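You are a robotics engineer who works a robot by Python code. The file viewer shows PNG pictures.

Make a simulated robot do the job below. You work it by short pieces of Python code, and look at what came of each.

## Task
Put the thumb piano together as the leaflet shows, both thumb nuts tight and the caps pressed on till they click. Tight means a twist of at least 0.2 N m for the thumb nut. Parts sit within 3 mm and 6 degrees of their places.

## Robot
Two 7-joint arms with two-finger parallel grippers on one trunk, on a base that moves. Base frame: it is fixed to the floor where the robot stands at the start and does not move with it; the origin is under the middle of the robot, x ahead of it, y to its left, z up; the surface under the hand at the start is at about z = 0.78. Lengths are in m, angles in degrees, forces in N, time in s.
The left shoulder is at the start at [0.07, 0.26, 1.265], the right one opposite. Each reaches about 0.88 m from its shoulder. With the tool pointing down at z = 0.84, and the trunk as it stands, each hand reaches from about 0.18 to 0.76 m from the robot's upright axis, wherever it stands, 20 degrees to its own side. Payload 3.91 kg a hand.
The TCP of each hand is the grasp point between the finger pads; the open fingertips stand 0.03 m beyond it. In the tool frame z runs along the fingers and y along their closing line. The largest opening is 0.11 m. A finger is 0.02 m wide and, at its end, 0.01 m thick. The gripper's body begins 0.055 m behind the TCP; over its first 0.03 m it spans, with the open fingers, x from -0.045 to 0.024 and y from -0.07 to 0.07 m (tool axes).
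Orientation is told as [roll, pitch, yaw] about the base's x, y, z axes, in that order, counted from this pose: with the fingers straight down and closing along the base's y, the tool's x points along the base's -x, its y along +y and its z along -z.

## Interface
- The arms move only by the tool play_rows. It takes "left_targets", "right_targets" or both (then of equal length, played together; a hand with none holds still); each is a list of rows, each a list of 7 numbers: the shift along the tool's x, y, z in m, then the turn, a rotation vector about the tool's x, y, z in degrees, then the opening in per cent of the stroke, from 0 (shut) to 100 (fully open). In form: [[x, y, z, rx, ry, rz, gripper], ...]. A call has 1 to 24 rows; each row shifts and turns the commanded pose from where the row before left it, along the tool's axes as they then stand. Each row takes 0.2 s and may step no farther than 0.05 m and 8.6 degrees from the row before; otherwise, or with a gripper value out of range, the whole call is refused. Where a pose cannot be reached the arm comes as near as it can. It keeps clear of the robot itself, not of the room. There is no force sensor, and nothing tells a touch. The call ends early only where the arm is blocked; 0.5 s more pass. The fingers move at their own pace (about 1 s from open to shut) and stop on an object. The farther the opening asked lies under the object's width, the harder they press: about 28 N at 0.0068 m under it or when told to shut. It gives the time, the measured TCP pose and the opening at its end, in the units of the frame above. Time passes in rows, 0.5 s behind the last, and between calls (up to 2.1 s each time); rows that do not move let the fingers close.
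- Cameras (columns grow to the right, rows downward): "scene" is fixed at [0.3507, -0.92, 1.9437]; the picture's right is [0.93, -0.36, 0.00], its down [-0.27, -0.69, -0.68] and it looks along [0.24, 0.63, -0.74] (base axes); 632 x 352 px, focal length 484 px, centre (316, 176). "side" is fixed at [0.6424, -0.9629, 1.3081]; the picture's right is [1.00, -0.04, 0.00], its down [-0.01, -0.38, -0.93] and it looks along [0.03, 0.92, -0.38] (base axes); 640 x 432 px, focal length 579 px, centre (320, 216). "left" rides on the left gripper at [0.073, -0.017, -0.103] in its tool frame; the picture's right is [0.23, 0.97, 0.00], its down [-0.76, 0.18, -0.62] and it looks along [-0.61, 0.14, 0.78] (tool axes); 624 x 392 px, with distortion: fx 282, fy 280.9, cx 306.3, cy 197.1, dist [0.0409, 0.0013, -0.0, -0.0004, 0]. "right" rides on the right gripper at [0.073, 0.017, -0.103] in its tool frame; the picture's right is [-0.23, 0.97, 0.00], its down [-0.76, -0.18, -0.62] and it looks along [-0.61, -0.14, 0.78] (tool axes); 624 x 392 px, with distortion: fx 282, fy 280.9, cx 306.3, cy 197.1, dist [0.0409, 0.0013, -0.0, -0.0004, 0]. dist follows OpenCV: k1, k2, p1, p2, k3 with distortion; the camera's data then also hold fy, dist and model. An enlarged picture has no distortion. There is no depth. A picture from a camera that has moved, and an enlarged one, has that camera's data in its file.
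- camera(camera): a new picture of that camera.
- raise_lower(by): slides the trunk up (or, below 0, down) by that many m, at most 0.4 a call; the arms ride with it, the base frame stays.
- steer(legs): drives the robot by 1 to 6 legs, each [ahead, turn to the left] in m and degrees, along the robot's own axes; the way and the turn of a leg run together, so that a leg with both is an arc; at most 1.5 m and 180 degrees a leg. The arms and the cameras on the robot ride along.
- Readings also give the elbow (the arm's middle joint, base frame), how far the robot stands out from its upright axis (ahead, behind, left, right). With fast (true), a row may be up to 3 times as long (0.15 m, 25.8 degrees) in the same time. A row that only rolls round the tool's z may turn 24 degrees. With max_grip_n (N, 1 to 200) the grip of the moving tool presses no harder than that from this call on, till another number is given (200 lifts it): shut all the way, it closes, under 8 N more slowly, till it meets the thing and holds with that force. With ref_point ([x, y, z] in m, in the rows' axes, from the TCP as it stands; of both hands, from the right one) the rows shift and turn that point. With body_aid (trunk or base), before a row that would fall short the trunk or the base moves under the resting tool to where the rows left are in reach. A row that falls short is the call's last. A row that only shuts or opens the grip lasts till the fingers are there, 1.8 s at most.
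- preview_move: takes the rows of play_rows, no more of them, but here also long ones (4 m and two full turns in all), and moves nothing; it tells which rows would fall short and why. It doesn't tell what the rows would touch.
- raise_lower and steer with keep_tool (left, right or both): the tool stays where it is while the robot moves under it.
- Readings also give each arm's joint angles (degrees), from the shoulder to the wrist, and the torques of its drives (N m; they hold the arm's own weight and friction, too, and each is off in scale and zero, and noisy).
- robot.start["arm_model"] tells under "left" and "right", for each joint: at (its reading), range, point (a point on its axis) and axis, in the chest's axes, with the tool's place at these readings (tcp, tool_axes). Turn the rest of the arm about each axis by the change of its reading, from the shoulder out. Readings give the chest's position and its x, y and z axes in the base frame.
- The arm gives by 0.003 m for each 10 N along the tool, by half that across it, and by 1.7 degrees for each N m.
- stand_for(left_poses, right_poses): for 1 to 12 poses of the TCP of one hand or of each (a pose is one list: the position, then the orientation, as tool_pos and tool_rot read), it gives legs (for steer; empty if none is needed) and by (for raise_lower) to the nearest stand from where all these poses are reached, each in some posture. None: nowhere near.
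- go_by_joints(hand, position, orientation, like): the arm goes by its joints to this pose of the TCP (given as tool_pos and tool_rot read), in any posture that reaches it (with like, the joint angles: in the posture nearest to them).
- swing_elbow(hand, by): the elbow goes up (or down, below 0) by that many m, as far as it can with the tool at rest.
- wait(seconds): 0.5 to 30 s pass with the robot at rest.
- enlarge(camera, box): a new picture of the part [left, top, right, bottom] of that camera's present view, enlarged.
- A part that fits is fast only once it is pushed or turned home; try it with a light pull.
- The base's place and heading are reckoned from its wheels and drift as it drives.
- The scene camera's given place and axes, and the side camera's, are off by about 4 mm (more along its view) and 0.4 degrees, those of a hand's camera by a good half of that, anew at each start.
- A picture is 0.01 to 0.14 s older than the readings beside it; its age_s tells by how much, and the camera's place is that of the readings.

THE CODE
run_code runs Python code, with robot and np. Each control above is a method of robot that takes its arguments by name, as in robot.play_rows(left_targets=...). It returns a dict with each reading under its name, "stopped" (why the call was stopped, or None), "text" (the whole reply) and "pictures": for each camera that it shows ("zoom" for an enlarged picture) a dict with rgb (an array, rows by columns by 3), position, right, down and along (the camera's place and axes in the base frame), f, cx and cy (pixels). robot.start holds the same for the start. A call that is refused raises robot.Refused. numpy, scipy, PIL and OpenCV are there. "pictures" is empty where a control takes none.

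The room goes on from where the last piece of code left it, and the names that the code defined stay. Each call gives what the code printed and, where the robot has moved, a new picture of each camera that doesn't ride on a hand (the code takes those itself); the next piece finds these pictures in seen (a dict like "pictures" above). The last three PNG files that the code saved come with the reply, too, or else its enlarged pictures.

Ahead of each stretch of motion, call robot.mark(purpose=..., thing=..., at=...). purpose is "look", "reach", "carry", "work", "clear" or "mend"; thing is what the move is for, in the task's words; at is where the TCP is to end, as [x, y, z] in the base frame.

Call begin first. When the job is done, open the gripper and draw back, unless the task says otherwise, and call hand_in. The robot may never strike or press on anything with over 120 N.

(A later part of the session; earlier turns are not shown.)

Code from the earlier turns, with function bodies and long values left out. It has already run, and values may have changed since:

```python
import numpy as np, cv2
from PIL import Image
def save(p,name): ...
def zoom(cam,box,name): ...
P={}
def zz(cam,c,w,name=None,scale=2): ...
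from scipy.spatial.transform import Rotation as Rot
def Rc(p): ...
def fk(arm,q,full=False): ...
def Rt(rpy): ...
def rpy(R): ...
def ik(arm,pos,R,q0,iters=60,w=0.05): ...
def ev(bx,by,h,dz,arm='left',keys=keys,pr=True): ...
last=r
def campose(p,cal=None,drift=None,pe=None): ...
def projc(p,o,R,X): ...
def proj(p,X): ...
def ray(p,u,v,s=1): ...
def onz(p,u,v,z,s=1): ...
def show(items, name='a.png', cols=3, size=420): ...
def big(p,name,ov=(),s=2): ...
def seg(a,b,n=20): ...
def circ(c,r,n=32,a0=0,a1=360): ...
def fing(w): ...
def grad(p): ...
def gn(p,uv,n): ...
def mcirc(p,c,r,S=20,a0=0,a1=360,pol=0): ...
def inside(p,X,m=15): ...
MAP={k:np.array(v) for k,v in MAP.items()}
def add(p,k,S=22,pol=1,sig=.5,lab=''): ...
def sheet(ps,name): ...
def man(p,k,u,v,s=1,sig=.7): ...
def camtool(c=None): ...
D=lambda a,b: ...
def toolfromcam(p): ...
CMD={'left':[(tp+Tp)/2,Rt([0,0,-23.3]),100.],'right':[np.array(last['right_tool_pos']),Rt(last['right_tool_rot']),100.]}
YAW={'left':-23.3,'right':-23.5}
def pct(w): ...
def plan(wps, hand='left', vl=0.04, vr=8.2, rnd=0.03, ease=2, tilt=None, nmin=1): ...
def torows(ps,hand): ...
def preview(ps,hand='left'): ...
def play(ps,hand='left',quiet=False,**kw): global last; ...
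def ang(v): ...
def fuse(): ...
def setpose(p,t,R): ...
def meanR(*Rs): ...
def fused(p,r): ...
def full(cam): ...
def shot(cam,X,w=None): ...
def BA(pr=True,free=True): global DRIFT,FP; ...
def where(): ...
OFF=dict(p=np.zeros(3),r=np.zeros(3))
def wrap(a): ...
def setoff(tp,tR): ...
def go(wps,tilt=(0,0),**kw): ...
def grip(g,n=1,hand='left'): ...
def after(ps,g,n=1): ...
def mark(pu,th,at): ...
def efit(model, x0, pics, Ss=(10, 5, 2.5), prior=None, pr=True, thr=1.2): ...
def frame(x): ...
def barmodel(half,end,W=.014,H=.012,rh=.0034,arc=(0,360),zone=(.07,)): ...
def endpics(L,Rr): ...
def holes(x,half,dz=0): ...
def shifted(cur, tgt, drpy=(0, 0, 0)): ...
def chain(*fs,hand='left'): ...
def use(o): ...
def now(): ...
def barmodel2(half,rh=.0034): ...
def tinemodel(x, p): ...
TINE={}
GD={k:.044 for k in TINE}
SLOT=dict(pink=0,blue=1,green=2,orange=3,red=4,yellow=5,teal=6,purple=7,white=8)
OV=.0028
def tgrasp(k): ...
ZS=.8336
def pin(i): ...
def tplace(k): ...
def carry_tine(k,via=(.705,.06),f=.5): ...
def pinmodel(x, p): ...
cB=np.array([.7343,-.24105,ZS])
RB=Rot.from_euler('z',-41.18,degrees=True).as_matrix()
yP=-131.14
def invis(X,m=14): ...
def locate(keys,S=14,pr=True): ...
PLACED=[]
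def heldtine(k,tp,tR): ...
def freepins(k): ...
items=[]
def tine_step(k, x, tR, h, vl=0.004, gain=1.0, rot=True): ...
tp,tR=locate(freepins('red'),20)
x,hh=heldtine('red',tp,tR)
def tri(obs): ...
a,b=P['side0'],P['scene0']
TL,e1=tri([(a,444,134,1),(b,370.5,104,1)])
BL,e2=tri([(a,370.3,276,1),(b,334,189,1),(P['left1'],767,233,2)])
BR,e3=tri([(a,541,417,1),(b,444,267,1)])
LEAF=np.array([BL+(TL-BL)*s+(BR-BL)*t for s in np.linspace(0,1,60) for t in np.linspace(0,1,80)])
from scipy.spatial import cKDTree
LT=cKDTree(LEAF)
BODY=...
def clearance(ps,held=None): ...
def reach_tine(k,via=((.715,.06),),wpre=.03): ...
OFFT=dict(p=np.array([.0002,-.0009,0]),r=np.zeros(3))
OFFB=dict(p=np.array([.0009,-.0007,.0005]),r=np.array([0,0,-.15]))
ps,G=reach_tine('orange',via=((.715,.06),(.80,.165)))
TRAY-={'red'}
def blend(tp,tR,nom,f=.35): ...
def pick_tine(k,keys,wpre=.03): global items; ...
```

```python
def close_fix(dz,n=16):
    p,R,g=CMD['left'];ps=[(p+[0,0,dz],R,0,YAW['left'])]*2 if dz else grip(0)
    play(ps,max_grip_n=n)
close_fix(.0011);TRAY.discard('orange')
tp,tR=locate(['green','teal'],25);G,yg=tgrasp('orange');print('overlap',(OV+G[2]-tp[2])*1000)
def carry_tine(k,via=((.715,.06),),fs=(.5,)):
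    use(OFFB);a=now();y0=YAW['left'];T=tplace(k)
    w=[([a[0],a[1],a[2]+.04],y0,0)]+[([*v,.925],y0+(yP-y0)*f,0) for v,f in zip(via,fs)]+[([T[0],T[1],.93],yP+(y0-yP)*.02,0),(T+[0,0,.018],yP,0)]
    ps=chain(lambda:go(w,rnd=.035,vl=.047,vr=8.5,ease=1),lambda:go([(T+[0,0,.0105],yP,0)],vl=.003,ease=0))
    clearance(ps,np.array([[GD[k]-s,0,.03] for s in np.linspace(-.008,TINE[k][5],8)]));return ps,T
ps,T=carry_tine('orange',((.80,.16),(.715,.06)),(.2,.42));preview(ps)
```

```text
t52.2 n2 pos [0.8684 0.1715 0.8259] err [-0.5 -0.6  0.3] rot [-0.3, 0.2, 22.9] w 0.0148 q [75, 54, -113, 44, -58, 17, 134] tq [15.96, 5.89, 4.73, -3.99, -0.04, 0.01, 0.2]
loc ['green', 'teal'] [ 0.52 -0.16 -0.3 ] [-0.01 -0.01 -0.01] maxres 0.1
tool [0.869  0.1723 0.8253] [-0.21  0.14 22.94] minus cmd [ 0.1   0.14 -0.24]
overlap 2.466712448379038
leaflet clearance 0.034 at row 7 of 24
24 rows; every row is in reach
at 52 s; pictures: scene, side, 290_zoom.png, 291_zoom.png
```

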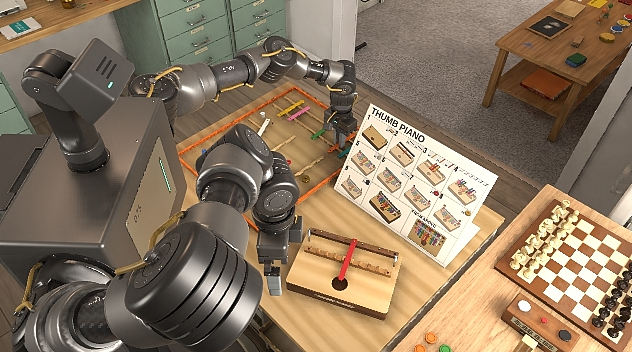

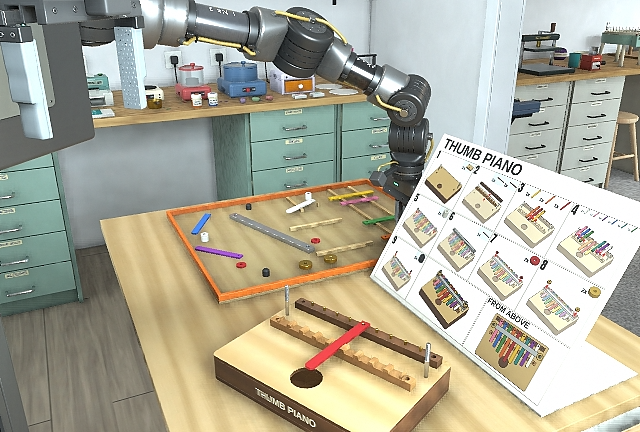

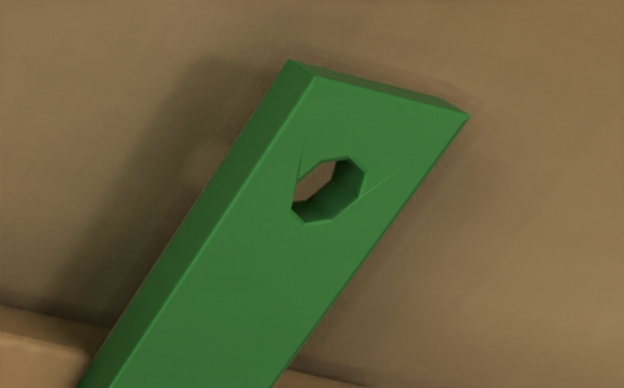

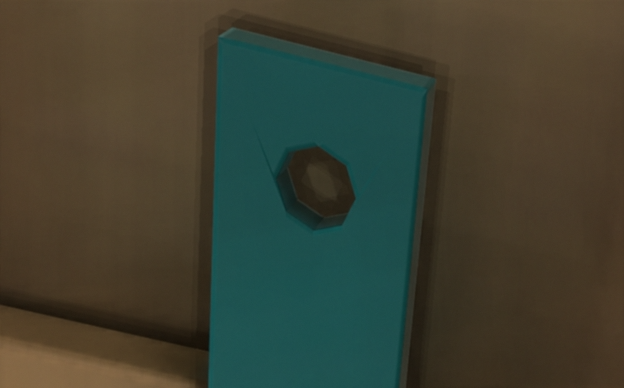

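```python
mark('carry','orange tine',T);play(ps)
for k in PLACED: MAP['bp%d'%SLOT[k]]=pin(SLOT[k])+[0,0,.0058]
items=[];tp,tR=locate(freepins('orange'),20);x,hh=heldtine('orange',tp,tR)
```

```text
t57.7 n24 pos [ 0.6876 -0.2587  0.8744] err [ 1.2 -1.  -0.4] rot [-0.1, -0.1, -131.0] w 0.0133 q [88, 22, -113, 96, -66, -5, 56] tq [20.34, 0.94, 7.96, -0.96, 0.09, -0.13, 0.18]
loc ['bp0', 'bp1', 'bp2', 'bp5', 'bp6', 'bp7', 'bp8', 'rbR'] [ 0.53 -0.02  0.74] [ 0.01 -0.01 -0.14] maxres 1.7
tool [ 0.6879 -0.2588  0.8755] [  -0.13   -0.05 -131.16] minus cmd [ 1.49 -1.08  0.69]
hole in tool [43.89 -0.39 27.07] vs pin (u,v,z) [ 0.25 -0.03 14.79] yaw err 0.46 pitch -0.18
at 58 s; pictures: scene, side, b.png
```

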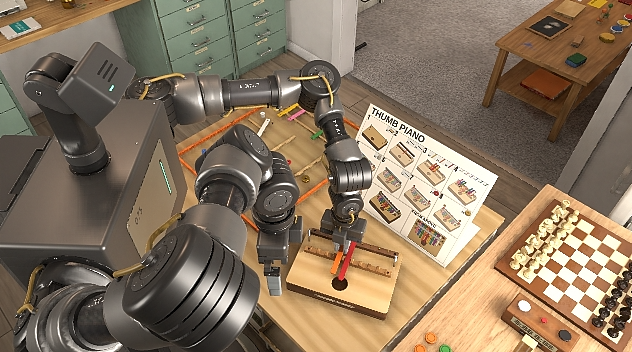

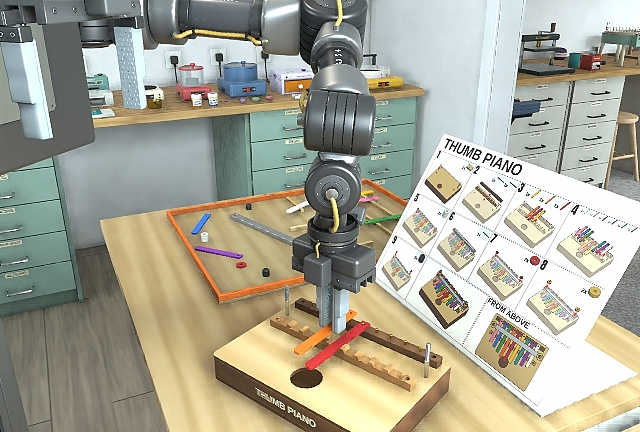

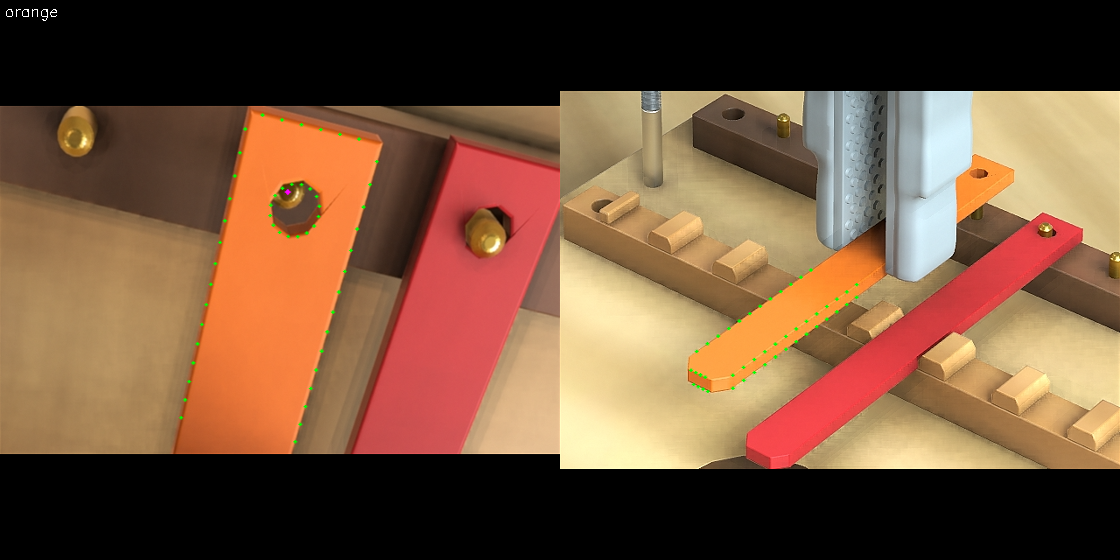

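```python
def lower_tine(k,x,tR,hh,extra=.0002,gain=.75):
    global items
    play(tine_step(k,x,tR,.004+(.03-hh[2])+extra,vl=.002,gain=gain))
    items=[];tp,tR=locate(freepins(k),20);x,hh=heldtine(k,tp,tR);print('fingertips over neighbours',round((tp[2]-.03-ZS-.004)*1000,2))
    return tp,tR,x,hh
tp,tR,x,hh=lower_tine('orange',x,tR,hh)
```

```text
t58.9 n4 pos [ 0.687  -0.2586  0.8679] err [ 1.  -1.2  0.9] rot [0.0, -0.1, -131.0] w 0.0133 q [87, 22, -113, 96, -66, -5, 56] tq [20.08, 1.53, 8.02, -0.61, 0.02, -0.17, 0.27]
loc ['bp0', 'bp1', 'bp2', 'bp5', 'bp6', 'bp7', 'bp8', 'rbR'] [ 0.25 -0.02  0.15] [ 0.03  0.01 -0.11] maxres 2.2
tool [ 0.6872 -0.2585  0.8681] [  -0.06   -0.07 -131.17] minus cmd [ 1.14 -1.09  1.09]
hole in tool [43.58  0.01 28.76] vs pin (u,v,z) [-0.07 -0.61  5.72] yaw err 0.25 pitch -1.17
fingertips over neighbours 0.53
at 59 s; pictures: scene, side, b.png
```

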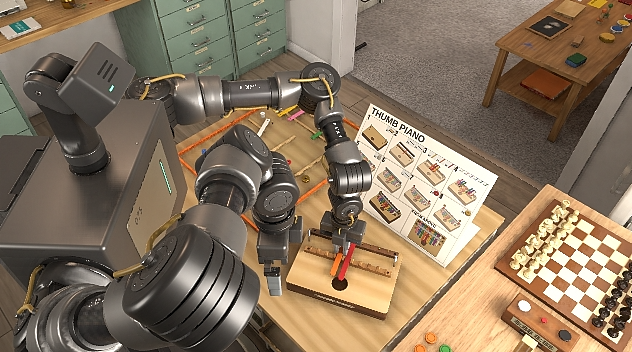

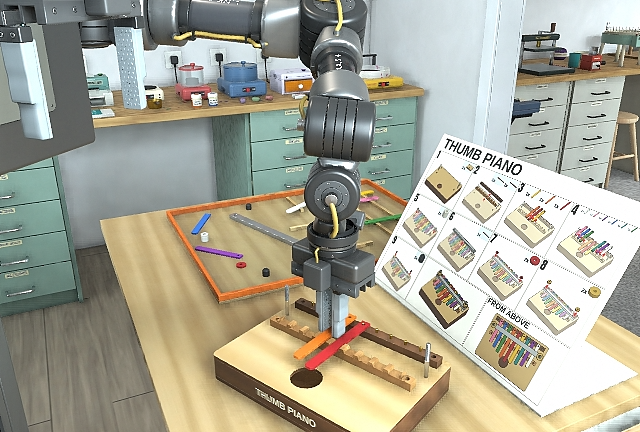

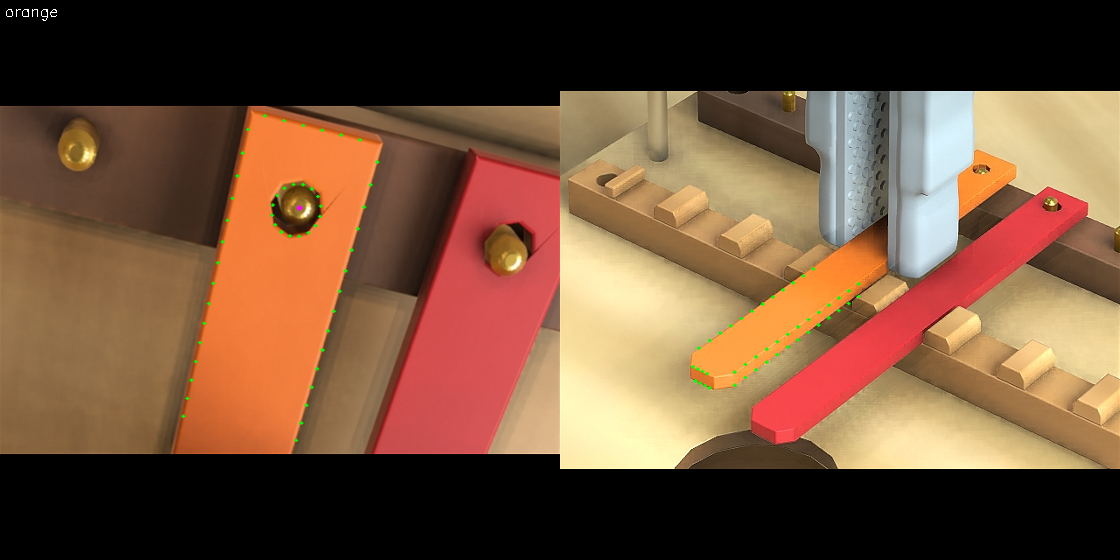

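```python
def release_tine(k):
    mark('clear',k+' tine',now()+[0,0,.05]);play(grip(pct(.0185)),quiet=True);PLACED.append(k)
OFFT=dict(p=np.array([.0001,-.0004,-.0005]),r=np.zeros(3));OFFB=dict(p=np.array([.0012,-.001,.0008]),r=np.array([0,0,-.1]))
def reach_tine(k,via=((.715,.06),),fs=None,wpre=.03):
    use(OFFT);G,yg=tgrasp(k);a=now();y0=YAW['left'];g=pct(wpre);fs=fs or [.6+.22*i for i in range(len(via))]
    w=[([a[0],a[1],a[2]+.02],y0,CMD['left'][2]),([a[0],a[1],.925],y0+(yg-y0)*.06,g)]+[([*v,.925],y0+(yg-y0)*f,g) for v,f in zip(via,fs)]+[(G+[0,0,.055],yg,g),(G+[0,0,.02],yg,g)]
    return chain(lambda:go(w,rnd=.04,vl=.047,vr=8.5,ease=1),lambda:go([(G+[0,0,.012],yg,g)],vl=.004,ease=0)),G
def piano(name='c.png',w=190): big(shot('side',pin(4)+[-.025,-.03,0],w),name,s=1)
release_tine('orange')
ps,G=reach_tine('yellow',via=((.715,.06),));preview(ps)
if clearance(ps)>.02:
    mark('reach','yellow tine',G);play(ps);piano()
    big(full('left'),'b.png',[MAP[k] for k in ['yellow','pink','white','sp2']],s=1)
    items=[];tp,tR=locate(['yellow','pink'],25)
```

```text
24 rows; every row is in reach
leaflet clearance 0.084 at row 10 of 24
t65.2 n24 pos [0.7692 0.4118 0.8378] err [-0.2  0.2  0.3] rot [0.1, 0.2, 22.8] w 0.0303 q [68, 68, -124, 29, -48, 40, 115] tq [9.84, 11.64, 2.65, -5.91, -0.01, -0.2, 0.21]
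loc ['yellow', 'pink'] [-0.04 -0.1  -0.18] [ 0.    0.   -0.01] maxres 0.1
tool [0.7691 0.4118 0.8378] [ 0.05  0.12 22.77] minus cmd [-0.33  0.15  0.32]
at 65 s; pictures: scene, side, c.png, b.png
```

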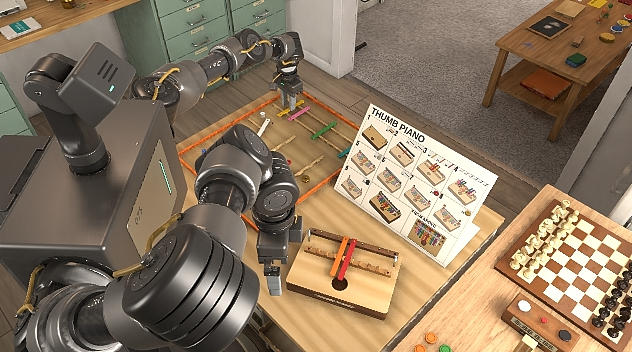

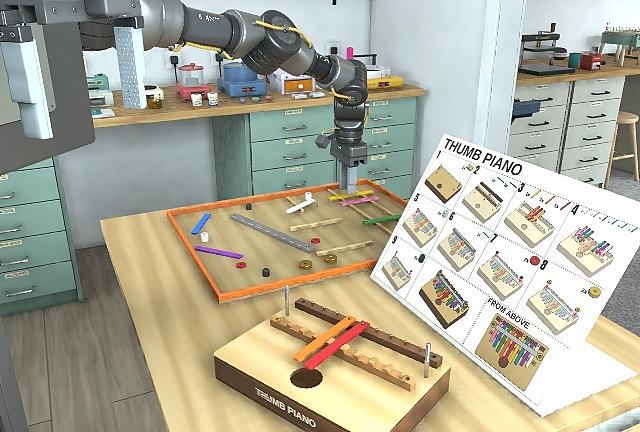

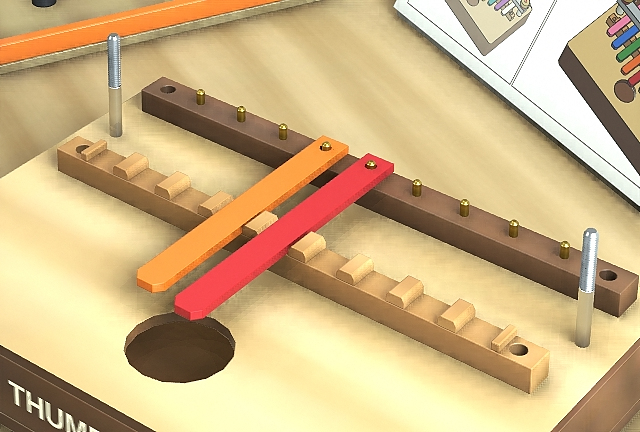

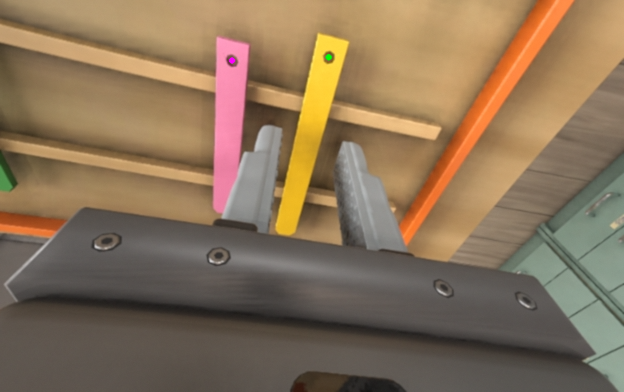

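```python
def pick_tine(k,keys,wpre=.03,f=.5):
    global items
    items=[];tp,tR=locate(keys,25);blend(tp,tR,OFFT,f);G,yg=tgrasp(k)
    play(go([(G,yg,pct(wpre))],vl=.004,ease=0))
    tp,tR=locate(keys,25);e=tR.T@(G-tp)*1000;print('grasp miss (tool axes)',e.round(2));show(items,'a.png',8,120)
    if abs(e[2])>2 or abs(e[1])>2: raise RuntimeError('off')
    if -.9<e[2]<.5: play(grip(0),max_grip_n=16)
    else: p,R,g=CMD['left'];play([(p+[0,0,-e[2]*.00065],R,g,YAW['left']),(p+[0,0,-e[2]*.00065],R,0,YAW['left'])],max_grip_n=16)
    TRAY.discard(k)
    if not .0122<last['left_gripper_width']<.0142: raise RuntimeError('grip width')
def over_pin(k,via=((.715,.06),),fs=(.5,)):
    global items
    ps,T=carry_tine(k,via,fs);r=robot.preview_move(left_targets=torows(ps,'left')[:24])
    if 'every row is in reach' not in r['text'] or clearance(ps)<.02: print(r['text']);raise RuntimeError('path')
    mark('carry',k+' tine',T);play(ps)
    items=[];tp,tR=locate(freepins(k),20);x,hh=heldtine(k,tp,tR);return tp,tR,x,hh
pick_tine('yellow',['yellow','pink'])
tp,tR,x,hh=over_pin('yellow')
```

```text
loc ['yellow', 'pink'] [-0.05 -0.11 -0.25] [ 0.   -0.    0.01] maxres 0.2
tool [0.7691 0.4117 0.8377] [ 0.04  0.12 22.78] minus cmd [-0.33  0.13  0.25]
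t66.3 n4 pos [0.7702 0.4123 0.8256] err [0.5 1.  0.5] rot [0.0, 0.1, 22.8] w 0.0303 q [65, 67, -124, 27, -46, 41, 117] tq [9.82, 12.31, 2.05, -6.16, -0.12, -0.2, 0.19]
loc ['yellow', 'pink'] [ 0.23 -0.47  0.41] [-0.01  0.   -0.01] maxres 0.3
tool [0.7694 0.4113 0.8255] [-0.02  0.12 22.8 ] minus cmd [-0.27 -0.01  0.43]
grasp miss (tool axes) [-0.09 -0.17  0.56]
t68.0 n2 pos [0.7694 0.4105 0.8248] err [-0.3 -0.8  0.1] rot [0.0, 0.2, 22.8] w 0.013 q [64, 67, -124, 26, -46, 42, 117] tq [9.46, 12.94, 1.96, -6.21, -0.16, -0.03, 0.25]
leaflet clearance 0.058 at row 9 of 24
leaflet clearance 0.077 at row 11 of 24
t73.3 n24 pos [ 0.7226 -0.2902  0.8756] err [ 0.4 -1.2  1.1] rot [0.2, -0.2, -130.8] w 0.0129 q [89, 17, -115, 85, -64, 1, 51] tq [21.24, 1.64, 8.0, -1.48, 0.09, -0.12, 0.23]
loc ['bp2', 'bp6', 'bp7', 'bp8', 'rbR'] [ 0.12  0.66 -0.4 ] [-0.   -0.01 -0.13] maxres 2.4
tool [ 0.7232 -0.29    0.8756] [   0.22   -0.28 -130.94] minus cmd [ 1.   -1.08  1.08]
hole in tool [43.55  0.22 29.53] vs pin (u,v,z) [ 0.09 -0.78 12.23] yaw err 0.34 pitch -2.07
at 73 s; pictures: scene, side, a.png, b.png
```

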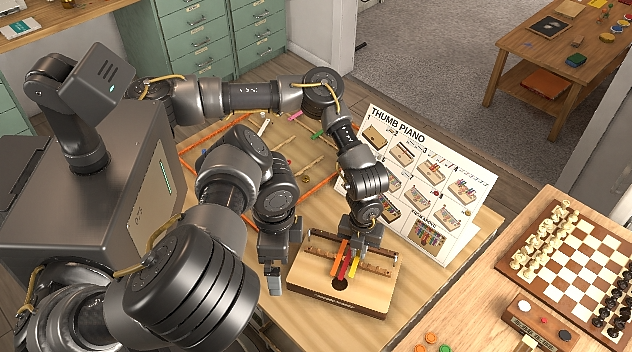

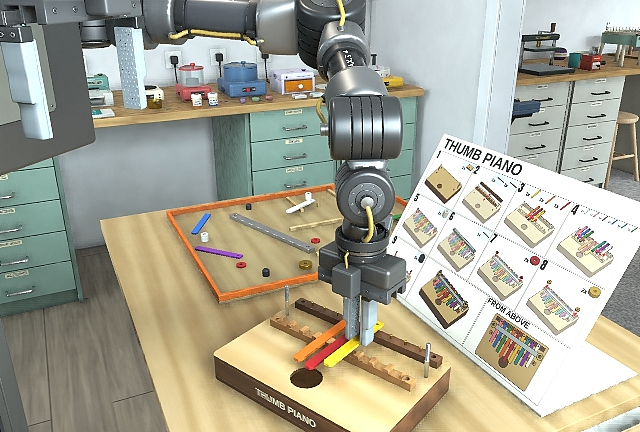

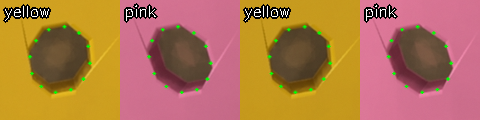

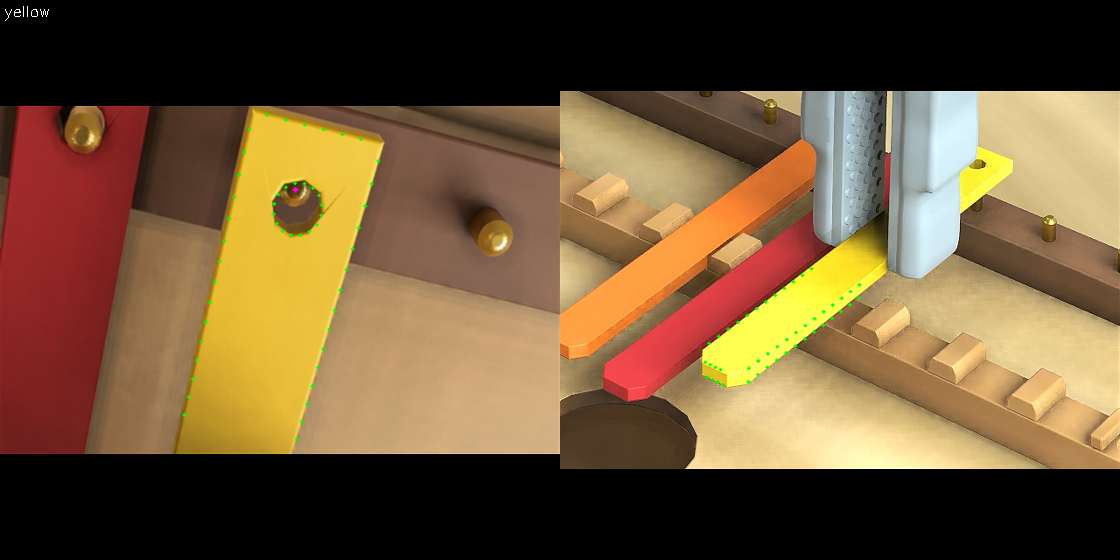

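```python
def heldtine(k,tp,tR,inpin=False):
    g=GD[k];L_=TINE[k][5];W=.014;b=.008
    def m(x,p):
        c,R=frame(x)
        if p['cam']=='left': L=[seg([-b*.8,W/2,0],[g-.018,W/2,0],30),seg([-b*.8,-W/2,0],[g-.018,-W/2,0],30),seg([-b,-W*.4,0],[-b,W*.4,0],12)]+([] if inpin else [circ([0,0,0],.00262,32)])
        else: L=[seg([g+.022,-W/2,0],[L_-.005,-W/2,0],12),seg([g+.022,W/2,-.004],[L_-.005,W/2,-.004],25),seg([L_,-W*.2,-.004],[L_,W*.2,-.004],8),seg([L_,-W*.2,0],[L_,W*.2,0],8),
                 seg([-b,-W*.2,0],[-b,W*.45,0],16),seg([-b*.9,W/2,-.004],[.012,W/2,-.004],16)]+([] if inpin else [circ([0,0,0],.00255,32,)])
        return [l@R.T+c for l in L]
    h=tp+tR@[g,0,.03-OV];ps=[shot('left',(328,82),140),shot('side',tp+tR@[-.015,0,.03])]
    if not inpin: u,_,_,_=mcirc(ps[0],h,.00262,25);h=onz(ps[0],*u,h[2])
    else: h=tp+tR@HH[0]
    x=efit(m,[*h,np.radians(rpy(tR)[2]),np.radians(rpy(tR)[1])],ps,(4,2.5,2),prior=[.002,.002,.0001,.01,.0008],pr=False)
    hh=tR.T@(x[:3]-tp);e=RB.T@(x[:3]-pin(SLOT[k]));HH[0]=hh
    print('hole in tool',(hh*1000).round(2),'vs pin (u,v,z)',(e*1000).round(2),'yaw err',round(np.degrees(x[3])-yP,2),'pitch',np.degrees(x[4]).round(2))
    t=[]
    for q in ps:
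        big(q,'b.png',[np.vstack(m(x,q))[::3],pin(SLOT[k])+[0,0,.007]],s=1);t.append(np.array(Image.open('b.png'))[:388])
    Image.fromarray(np.hstack(t)).save('b.png')
    return x,hh
HH=[None]
x,hh=heldtine('yellow',tp,tR)
def lower_tine(k,x,tR,hh,extra=0.,gain=.75):
    global items
    play(tine_step(k,x,tR,.004+(.03-hh[2])+extra,vl=.002,gain=gain))
    items=[];tp,tR=locate(freepins(k),20);x,hh=heldtine(k,tp,tR,True);print('fingertips over neighbours',round((tp[2]-.03-ZS-.004)*1000,2))
    return tp,tR,x,hh
```

```text
hole in tool [44.17 -0.21 27.2 ] vs pin (u,v,z) [-0.36 -0.16 14.56] yaw err 0.33 pitch -0.4
at 73 s; pictures: b.png
```

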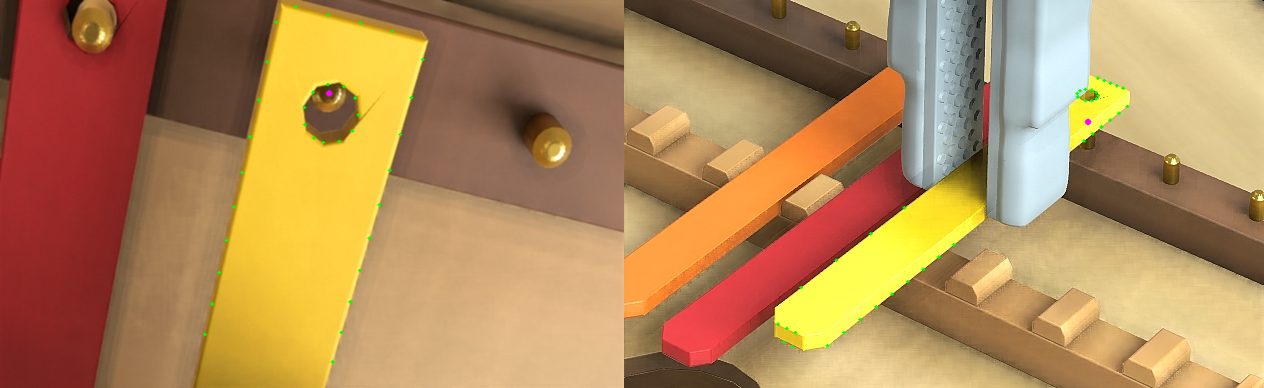

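```python
tp,tR,x,hh=lower_tine('yellow',x,tR,hh)
```

```text
t74.4 n4 pos [ 0.7234 -0.2905  0.8698] err [ 1.1 -1.4  3.3] rot [0.0, 0.3, -131.3] w 0.0129 q [88, 17, -116, 84, -64, 1, 50] tq [21.07, 1.05, 7.6, -1.82, -0.12, -0.28, 0.19]
loc ['bp2', 'bp6', 'bp7', 'bp8', 'rbR'] [ 0.24  0.52 -0.37] [-0.01 -0.01 -0.1 ] maxres 1.6
tool [ 0.7236 -0.2897  0.8681] [  -0.01    0.25 -131.41] minus cmd [ 1.34 -0.62  1.62]
hole in tool [43.95 -0.23 27.1 ] vs pin (u,v,z) [-0.03  0.44  7.64] yaw err -0.06 pitch 0.0
fingertips over neighbours 0.55
at 74 s; pictures: scene, side, b.png
```

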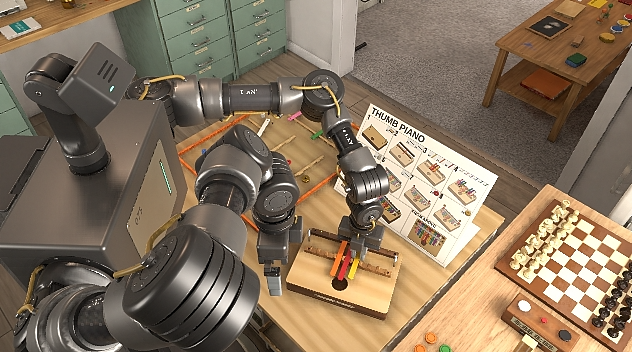

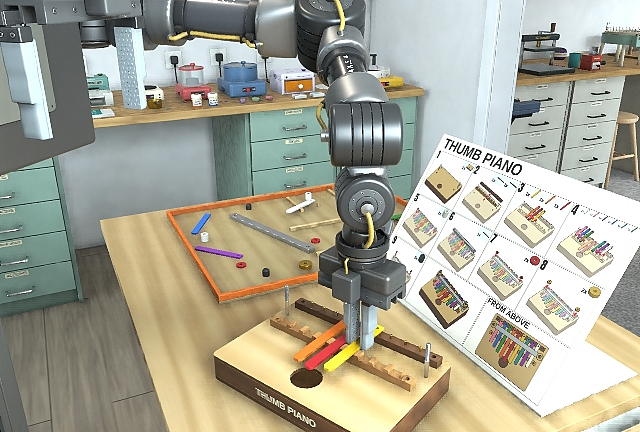

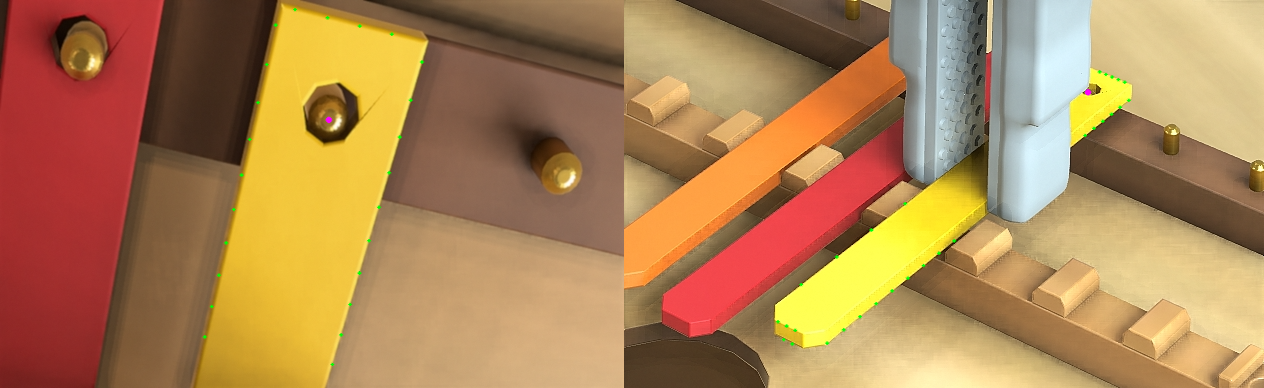

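```python
release_tine('yellow')
co,cR=camtool();f=P['left1']
for u,v,z in [(165,417,-.055),(1070,553,-.055),(12,570,-.071),(1190,705,-.071)]:
    xy=cv2.undistortPoints(np.array([[[(u/2-f['cx'])/f['f'],(v/2-f['cy'])/f['fy']]]]),np.eye(3),np.array(f['dist']))[0,0];d=cR@np.r_[xy,1];print(co+d*(z-co[2])/d[2])
ps,G=reach_tine('teal',via=((.715,.06),(.81,.165)),fs=(.6,.85),wpre=.028);preview(ps);clearance(ps)
print(LT.query(BODY@ps[-1][1].T+G)[0].round(3).min(),BODY[LT.query(BODY@ps[-1][1].T+G)[0].argmin()])
piano()
```

```text
[ 0.0219 -0.0553 -0.055 ]
[ 0.0226  0.0552 -0.055 ]
[ 0.0173 -0.0589 -0.071 ]
[ 0.018  0.062 -0.071]
24 rows; every row is in reach
leaflet clearance 0.02 at row 19 of 24
0.035 [ 0.0128 -0.0432 -0.22  ]
at 75 s; pictures: scene, side, c.png
```

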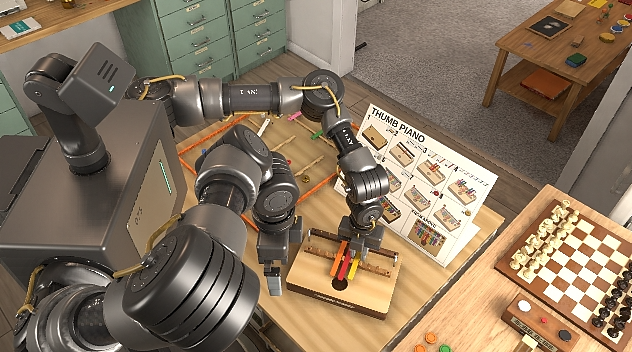

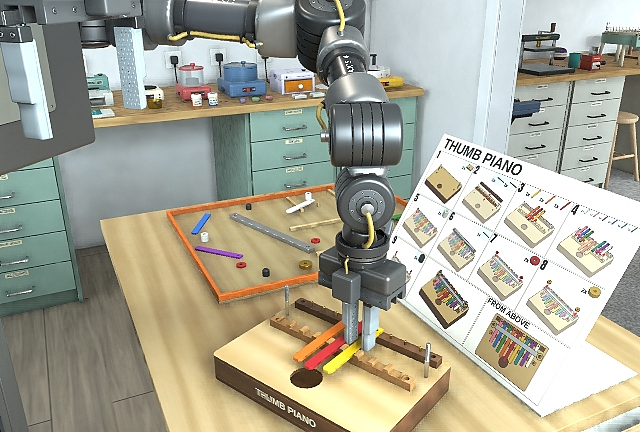

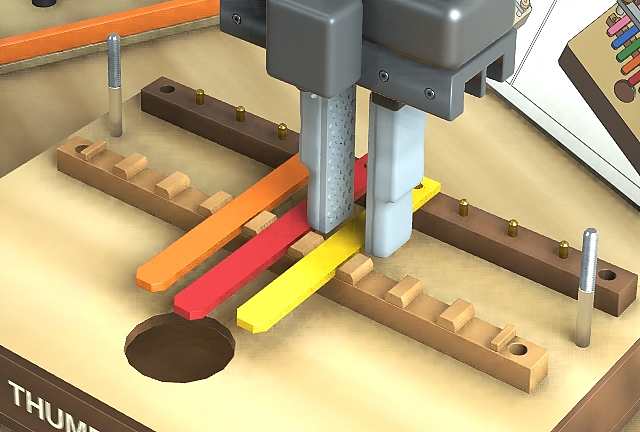

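```python
BODY[:42,1]*=.06/.07
ps,G=reach_tine('teal',via=((.715,.06),(.815,.175)),fs=(.6,.85),wpre=.028);clearance(ps)
mark('reach','teal tine',G);play(ps)
big(full('left'),'b.png',[MAP[k] for k in ['teal','green']],s=1)
pick_tine('teal',['teal','green'],wpre=.028)
ps,T=carry_tine('teal',((.82,.18),(.715,.07)),(.12,.42));preview(ps)
```

```text
leaflet clearance 0.031 at row 19 of 24
t80.1 n24 pos [0.891  0.1351 0.8369] err [ 0.3 -1.5 -0.6] rot [-0.3, 0.4, 23.2] w 0.0281 q [76, 48, -110, 37, -64, 18, 132] tq [18.02, 5.92, 4.54, -3.19, 0.01, -0.15, 0.27]
loc ['teal', 'green'] [0.31 0.83 1.31] [ 0.03  0.01 -0.01] maxres 0.2
tool [0.8917 0.136  0.8384] [-0.25  0.36 23.1 ] minus cmd [ 0.99 -0.63  0.87]
t81.2 n4 pos [0.8919 0.1361 0.8257] err [ 1.7 -0.7  0.9] rot [0.2, 0.0, 22.7] w 0.0281 q [75, 46, -110, 35, -62, 18, 131] tq [17.95, 5.46, 4.2, -3.75, 0.09, -0.03, 0.21]
loc ['teal', 'green'] [-0.21  0.21  0.08] [ 0.02  0.01 -0.08] maxres 0.4
tool [0.8912 0.1367 0.8252] [ 0.2  -0.03 22.65] minus cmd [ 0.95 -0.11  0.38]
grasp miss (tool axes) [ 0.53 -0.21  0.2 ]
t82.8 n1 pos [0.8902 0.1369 0.8232] err [-0.   0.1 -1.6] rot [0.0, -0.1, 22.7] w 0.013 q [74, 47, -109, 36, -62, 17, 131] tq [17.83, 6.21, 4.45, -3.42, -0.06, -0.14, 0.22]
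leaflet clearance 0.035 at row 0 of 24
24 rows; every row is in reach
at 83 s; pictures: scene, side, b.png, a.png
```

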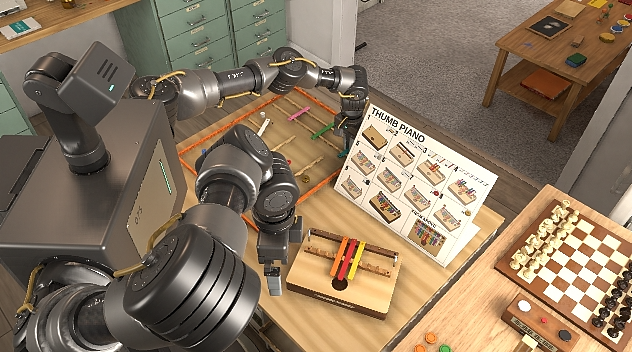

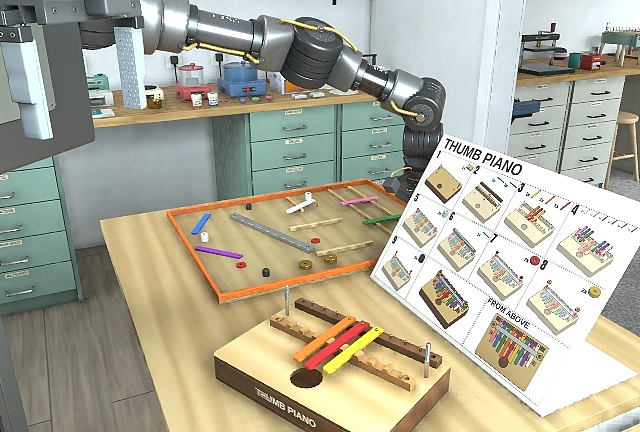

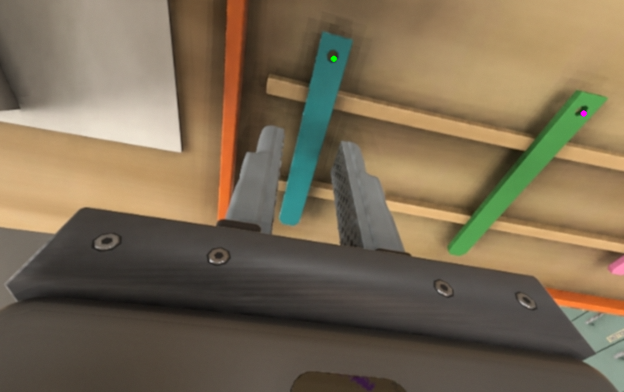

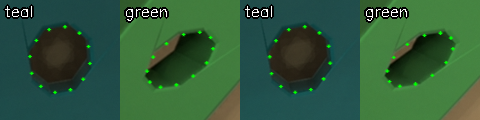

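```python
OFFB=dict(p=np.array([.0012,-.0009,.0011]),r=np.array([0,0,-.1]))
tp,tR,x,hh=over_pin('teal',((.82,.18),(.715,.07)),(.12,.42))
```

```text
leaflet clearance 0.035 at row 0 of 24
leaflet clearance 0.035 at row 0 of 24
t87.9 n24 pos [ 0.7413 -0.3061  0.8761] err [ 1.1 -1.3  1.9] rot [-0.1, -0.1, -130.9] w 0.013 q [88, 14, -114, 77, -65, 4, 46] tq [22.18, 1.22, 7.74, -1.37, 0.06, -0.18, 0.27]
loc ['bp7', 'bp8', 'rbR'] [1.25 0.6  0.07] [ 0.01 -0.01 -0.01] maxres 1.7
tool [ 0.7421 -0.3054  0.8758] [  -0.06   -0.08 -130.88] minus cmd [ 1.92 -0.55  1.61]
hole in tool [43.76 -0.22 26.23] vs pin (u,v,z) [-0.14  0.46 15.93] yaw err 0.2 pitch -0.14
at 88 s; pictures: scene, side, b.png
```

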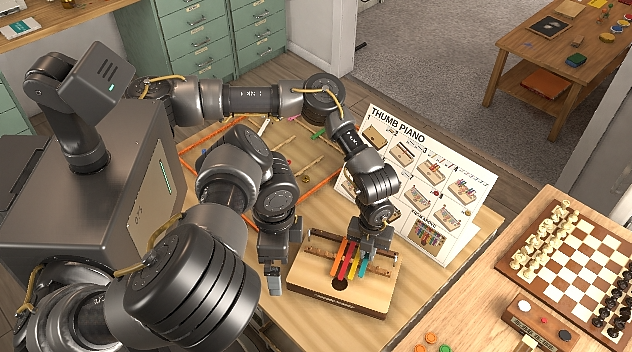

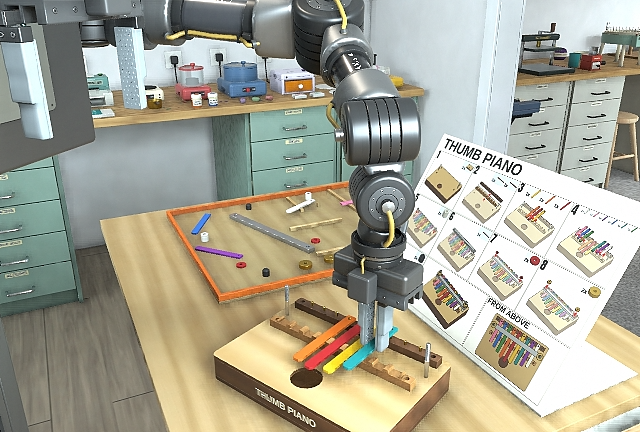

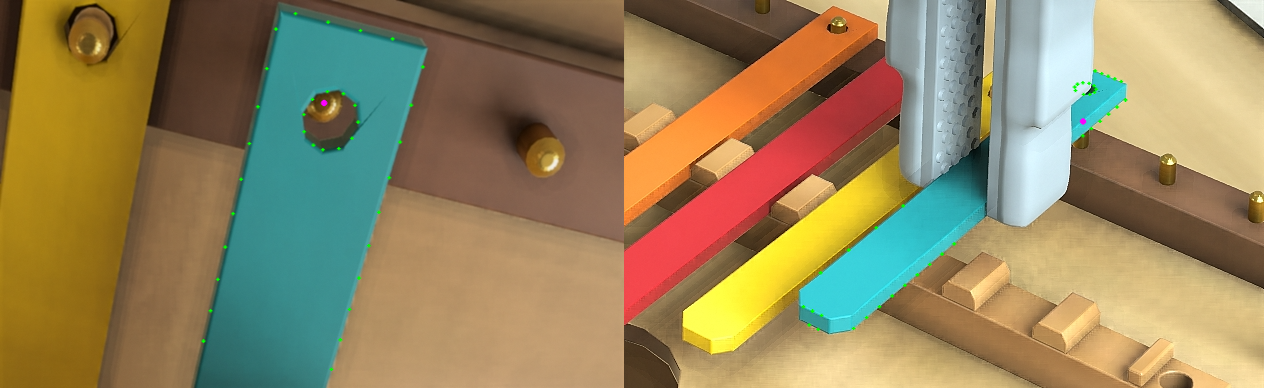

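```python
def seat(k,x,tR,hh,extra=-.0003):
    e=RB.T@(x[:3]-pin(SLOT[k]))
    if np.hypot(*e[:2])>.0022: raise RuntimeError('far from pin')
    tp,tR,x,hh2=lower_tine(k,x,tR,hh,extra)
    e=RB.T@(x[:3]-pin(SLOT[k]))
    if np.hypot(*e[:2])>.0012 or e[2]>.009 or abs(hh2[2]-hh[2])>.0012: raise RuntimeError('check seat')
    release_tine(k)
def goto_tine(k,via=((.715,.06),),fs=None,wpre=.03):
    ps,G=reach_tine(k,via,fs,wpre);r=robot.preview_move(left_targets=torows(ps,'left')[:24])
    if 'every row is in reach' not in r['text'] or clearance(ps)<.02: print(r['text']);raise RuntimeError('path')
    mark('reach',k+' tine',G);play(ps);piano()
seat('teal',x,tR,hh)
goto_tine('green',via=((.715,.06),))
```

```text
t89.2 n5 pos [ 0.7412 -0.3055  0.867 ] err [ 1.3 -0.4  1.3] rot [0.0, -0.1, -130.9] w 0.013 q [87, 14, -114, 76, -65, 3, 46] tq [21.8, 1.58, 7.56, -1.42, -0.01, -0.14, 0.27]
loc ['bp7', 'bp8', 'rbR'] [ 0.77  0.8  -0.26] [ 0.01  0.   -0.01] maxres 1.6
tool [ 0.7414 -0.3052  0.8674] [   0.     -0.11 -130.9 ] minus cmd [ 1.51 -0.08  1.76]
hole in tool [43.72 -0.17 26.41] vs pin (u,v,z) [-0.69  0.11  7.34] yaw err 0.2 pitch -0.12
fingertips over neighbours -0.17
leaflet clearance 0.076 at row 9 of 23
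t95.0 n23 pos [0.839  0.2543 0.8364] err [ 0.5 -0.3 -1.1] rot [-0.3, 0.2, 22.8] w 0.0302 q [75, 63, -111, 45, -60, 18, 125] tq [14.26, 7.32, 5.17, -3.5, 0.02, -0.2, 0.29]
at 95 s; pictures: scene, side, b.png, c.png
```

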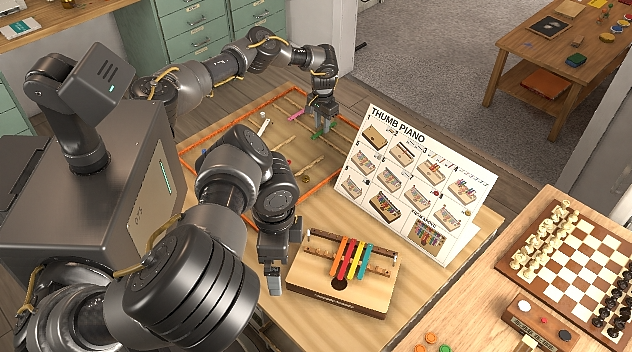

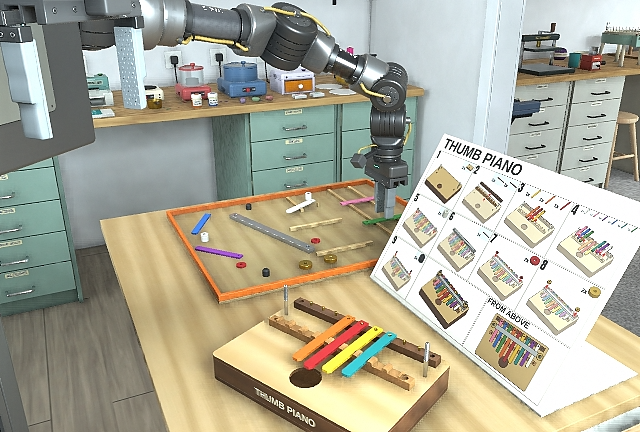

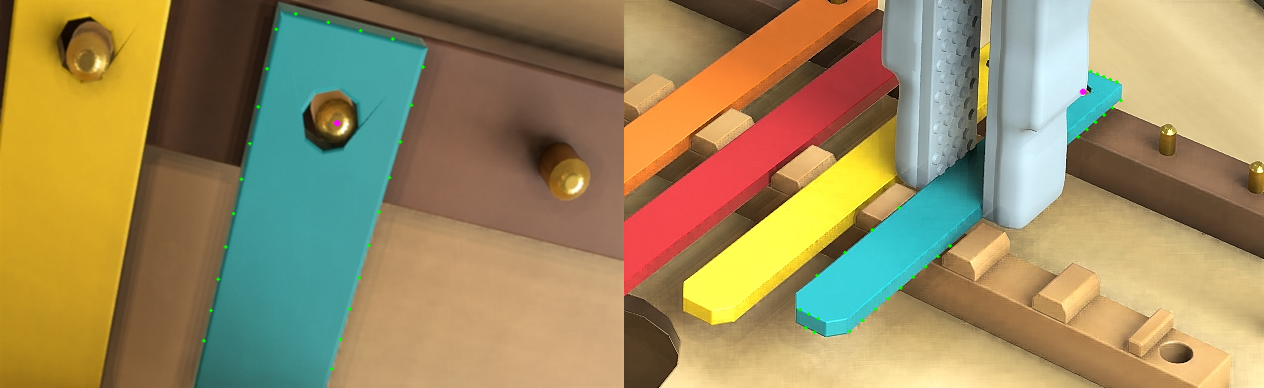

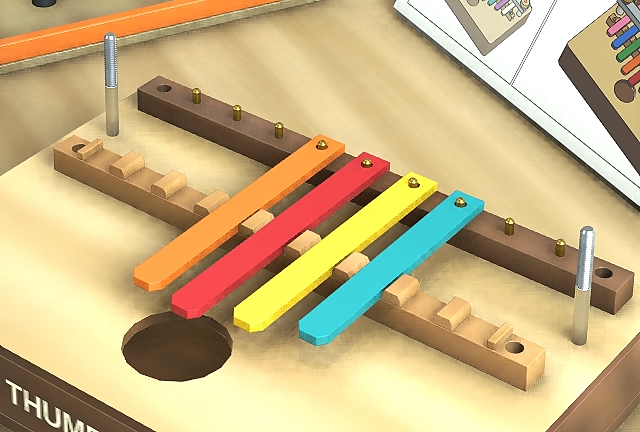

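```python
half=D('back1','back2')/2
def studmodel(x,p):
    o,_=campose(p);c=np.array([x[0],x[1],x[2]]);a=ang(o-c);n=np.array([-np.sin(np.radians(a)),np.cos(np.radians(a)),0])*.00305;lo=p.get('lo',.024)
    return [seg(c+n-[0,0,.003],c+n-[0,0,lo],16),seg(c-n-[0,0,.003],c-n-[0,0,lo],16),circ(c,.00185,10,a+110,a+250),circ(c,.00185,10,a-60,a+60)]
def fitstud(k,S=(10,5,2.5,1.5),lo=.024,cams=('side','scene')):
    ps=[shot(c,MAP[k]-[0,0,.012]) for c in cams]
    for p in ps: p['lo']=lo
    x=efit(studmodel,MAP[k],ps,S,prior=[.003,.003,.00002],pr=False)
    for p in ps: items.append((p,x-[0,0,.01],80 if p['cam']!='scene' else 45,[np.vstack(studmodel(x,p))[::2]],k))
    return x
def rebox():
    global cB,RB,yP,items
    items=[]
    for k in('studL','studR'):
        x=fitstud(k);print(k,x,'moved',((x-MAP[k])*1000).round(2));MAP[k]=x
    pics=endpics(MAP['rbL'],MAP['rbR']);m=barmodel2(half)
    x=efit(m,[*cB,np.arctan2(RB[1,0],RB[0,0]),0,.1257,.016,.0113],pics,(9,5,2.5,2),prior=[.01,.01,.0002,.05,.001,.0002,.0002,.0002]);print('rail',x[:3],np.degrees(x[3]),'moved',((x[:3]-cB)*1000).round(2))
    cB=np.array([x[0],x[1],ZS]);RB=Rot.from_euler('z',x[3]).as_matrix();yP=np.degrees(x[3])-90+.05
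    for i in range(9): MAP[f'bp{i}']=pin(i)+[0,0,.0058]
    MAP['rbR']=cB+RB@[half,0,0];MAP['rbL']=cB+RB@[-half,0,0]
    print([ (RB.T@(MAP[k]-cB)).round(4) for k in('studL','studR')])
    items+=[(p,MAP['rbL' if p['end']<0 else 'rbR'],100 if p['cam']=='side' else 55,[np.vstack(m(x,p))[::2]],'') for p in pics]
    show(items,'a.png',4,260)
rebox()
```

```text
studL [ 0.6211 -0.1832  0.8744] moved [-1.58  0.64 -0.01]
studR [ 0.805  -0.3429  0.8744] moved [-0.87  1.22 -0.  ]
efit n 518 med 0.24 in1px 0.95
rail [ 0.7327 -0.2396  0.8336] -40.993760645473074 moved [-1.6   1.42 -0.05]
[array([-0.1212, -0.0306,  0.0408]), array([ 0.1224, -0.0305,  0.0408])]
at 95 s; pictures: a.png
```

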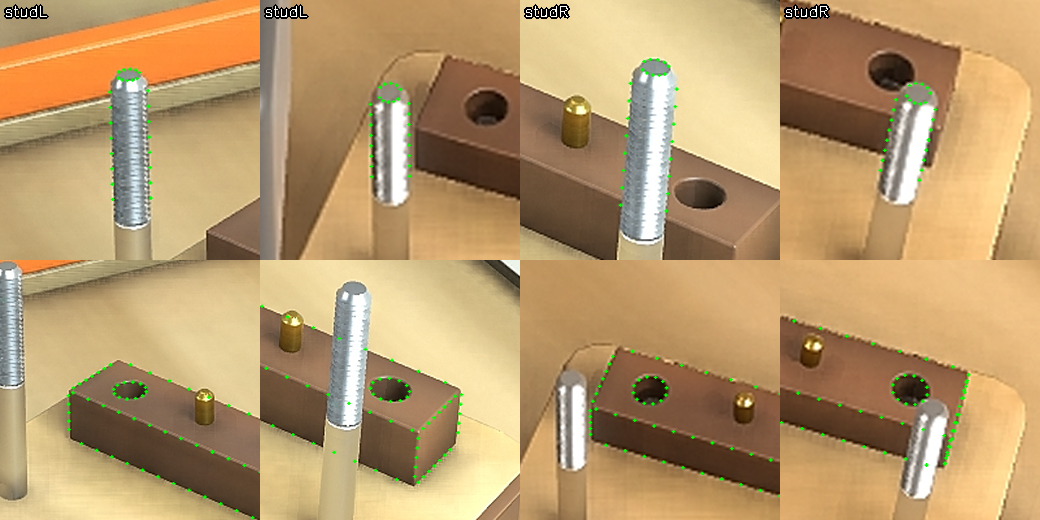

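```python
OV=.0026
pick_tine('green',['green','pink'])
tp,tR,x,hh=over_pin('green',((.715,.06),),(.42,))
```

```text
loc ['green', 'pink'] [-0.11  0.14  0.88] [0.02 0.02 0.01] maxres 0.2
tool [0.8388 0.2548 0.8372] [-0.25  0.21 22.82] minus cmd [ 0.31  0.18 -0.28]
t96.0 n3 pos [0.8392 0.2537 0.8263] err [ 0.8 -0.6  0.7] rot [-0.3, 0.2, 22.8] w 0.0302 q [73, 62, -110, 44, -58, 19, 125] tq [13.75, 7.94, 4.86, -3.61, 0.03, -0.16, 0.22]
loc ['green', 'pink'] [-0.05  0.4  -0.13] [-0.   -0.   -0.01] maxres 0.1
tool [0.8384 0.2546 0.826 ] [-0.28  0.15 22.82] minus cmd [-0.    0.24  0.43]
grasp miss (tool axes) [-0.06 -0.4   0.82]
t97.4 n2 pos [0.8387 0.2538 0.8251] err [ 0.3 -0.5  0. ] rot [-0.2, -0.1, 22.9] w 0.0132 q [73, 62, -110, 44, -58, 18, 126] tq [13.24, 7.72, 4.82, -3.9, 0.03, -0.08, 0.23]
leaflet clearance 0.045 at row 7 of 24
leaflet clearance 0.085 at row 10 of 24
t102.6 n24 pos [ 0.6668 -0.2418  0.8754] err [ 0.3 -1.3  1. ] rot [0.3, -0.4, -130.8] w 0.0131 q [86, 25, -112, 103, -68, -8, 60] tq [19.4, 1.1, 8.23, -0.15, 0.05, -0.19, 0.26]
loc ['bp0', 'bp1', 'bp7', 'bp8', 'rbL'] [0.71 0.27 0.41] [ 0.06  0.03 -0.11] maxres 3.5
tool [ 0.6677 -0.2407  0.8759] [   0.22   -0.37 -130.85] minus cmd [ 1.17 -0.2   1.5 ]
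hole in tool [43.28 -0.17 26.73] vs pin (u,v,z) [-0.61 -0.39 15.29] yaw err 0.19 pitch -0.25
at 103 s; pictures: scene, side, a.png, b.png
```

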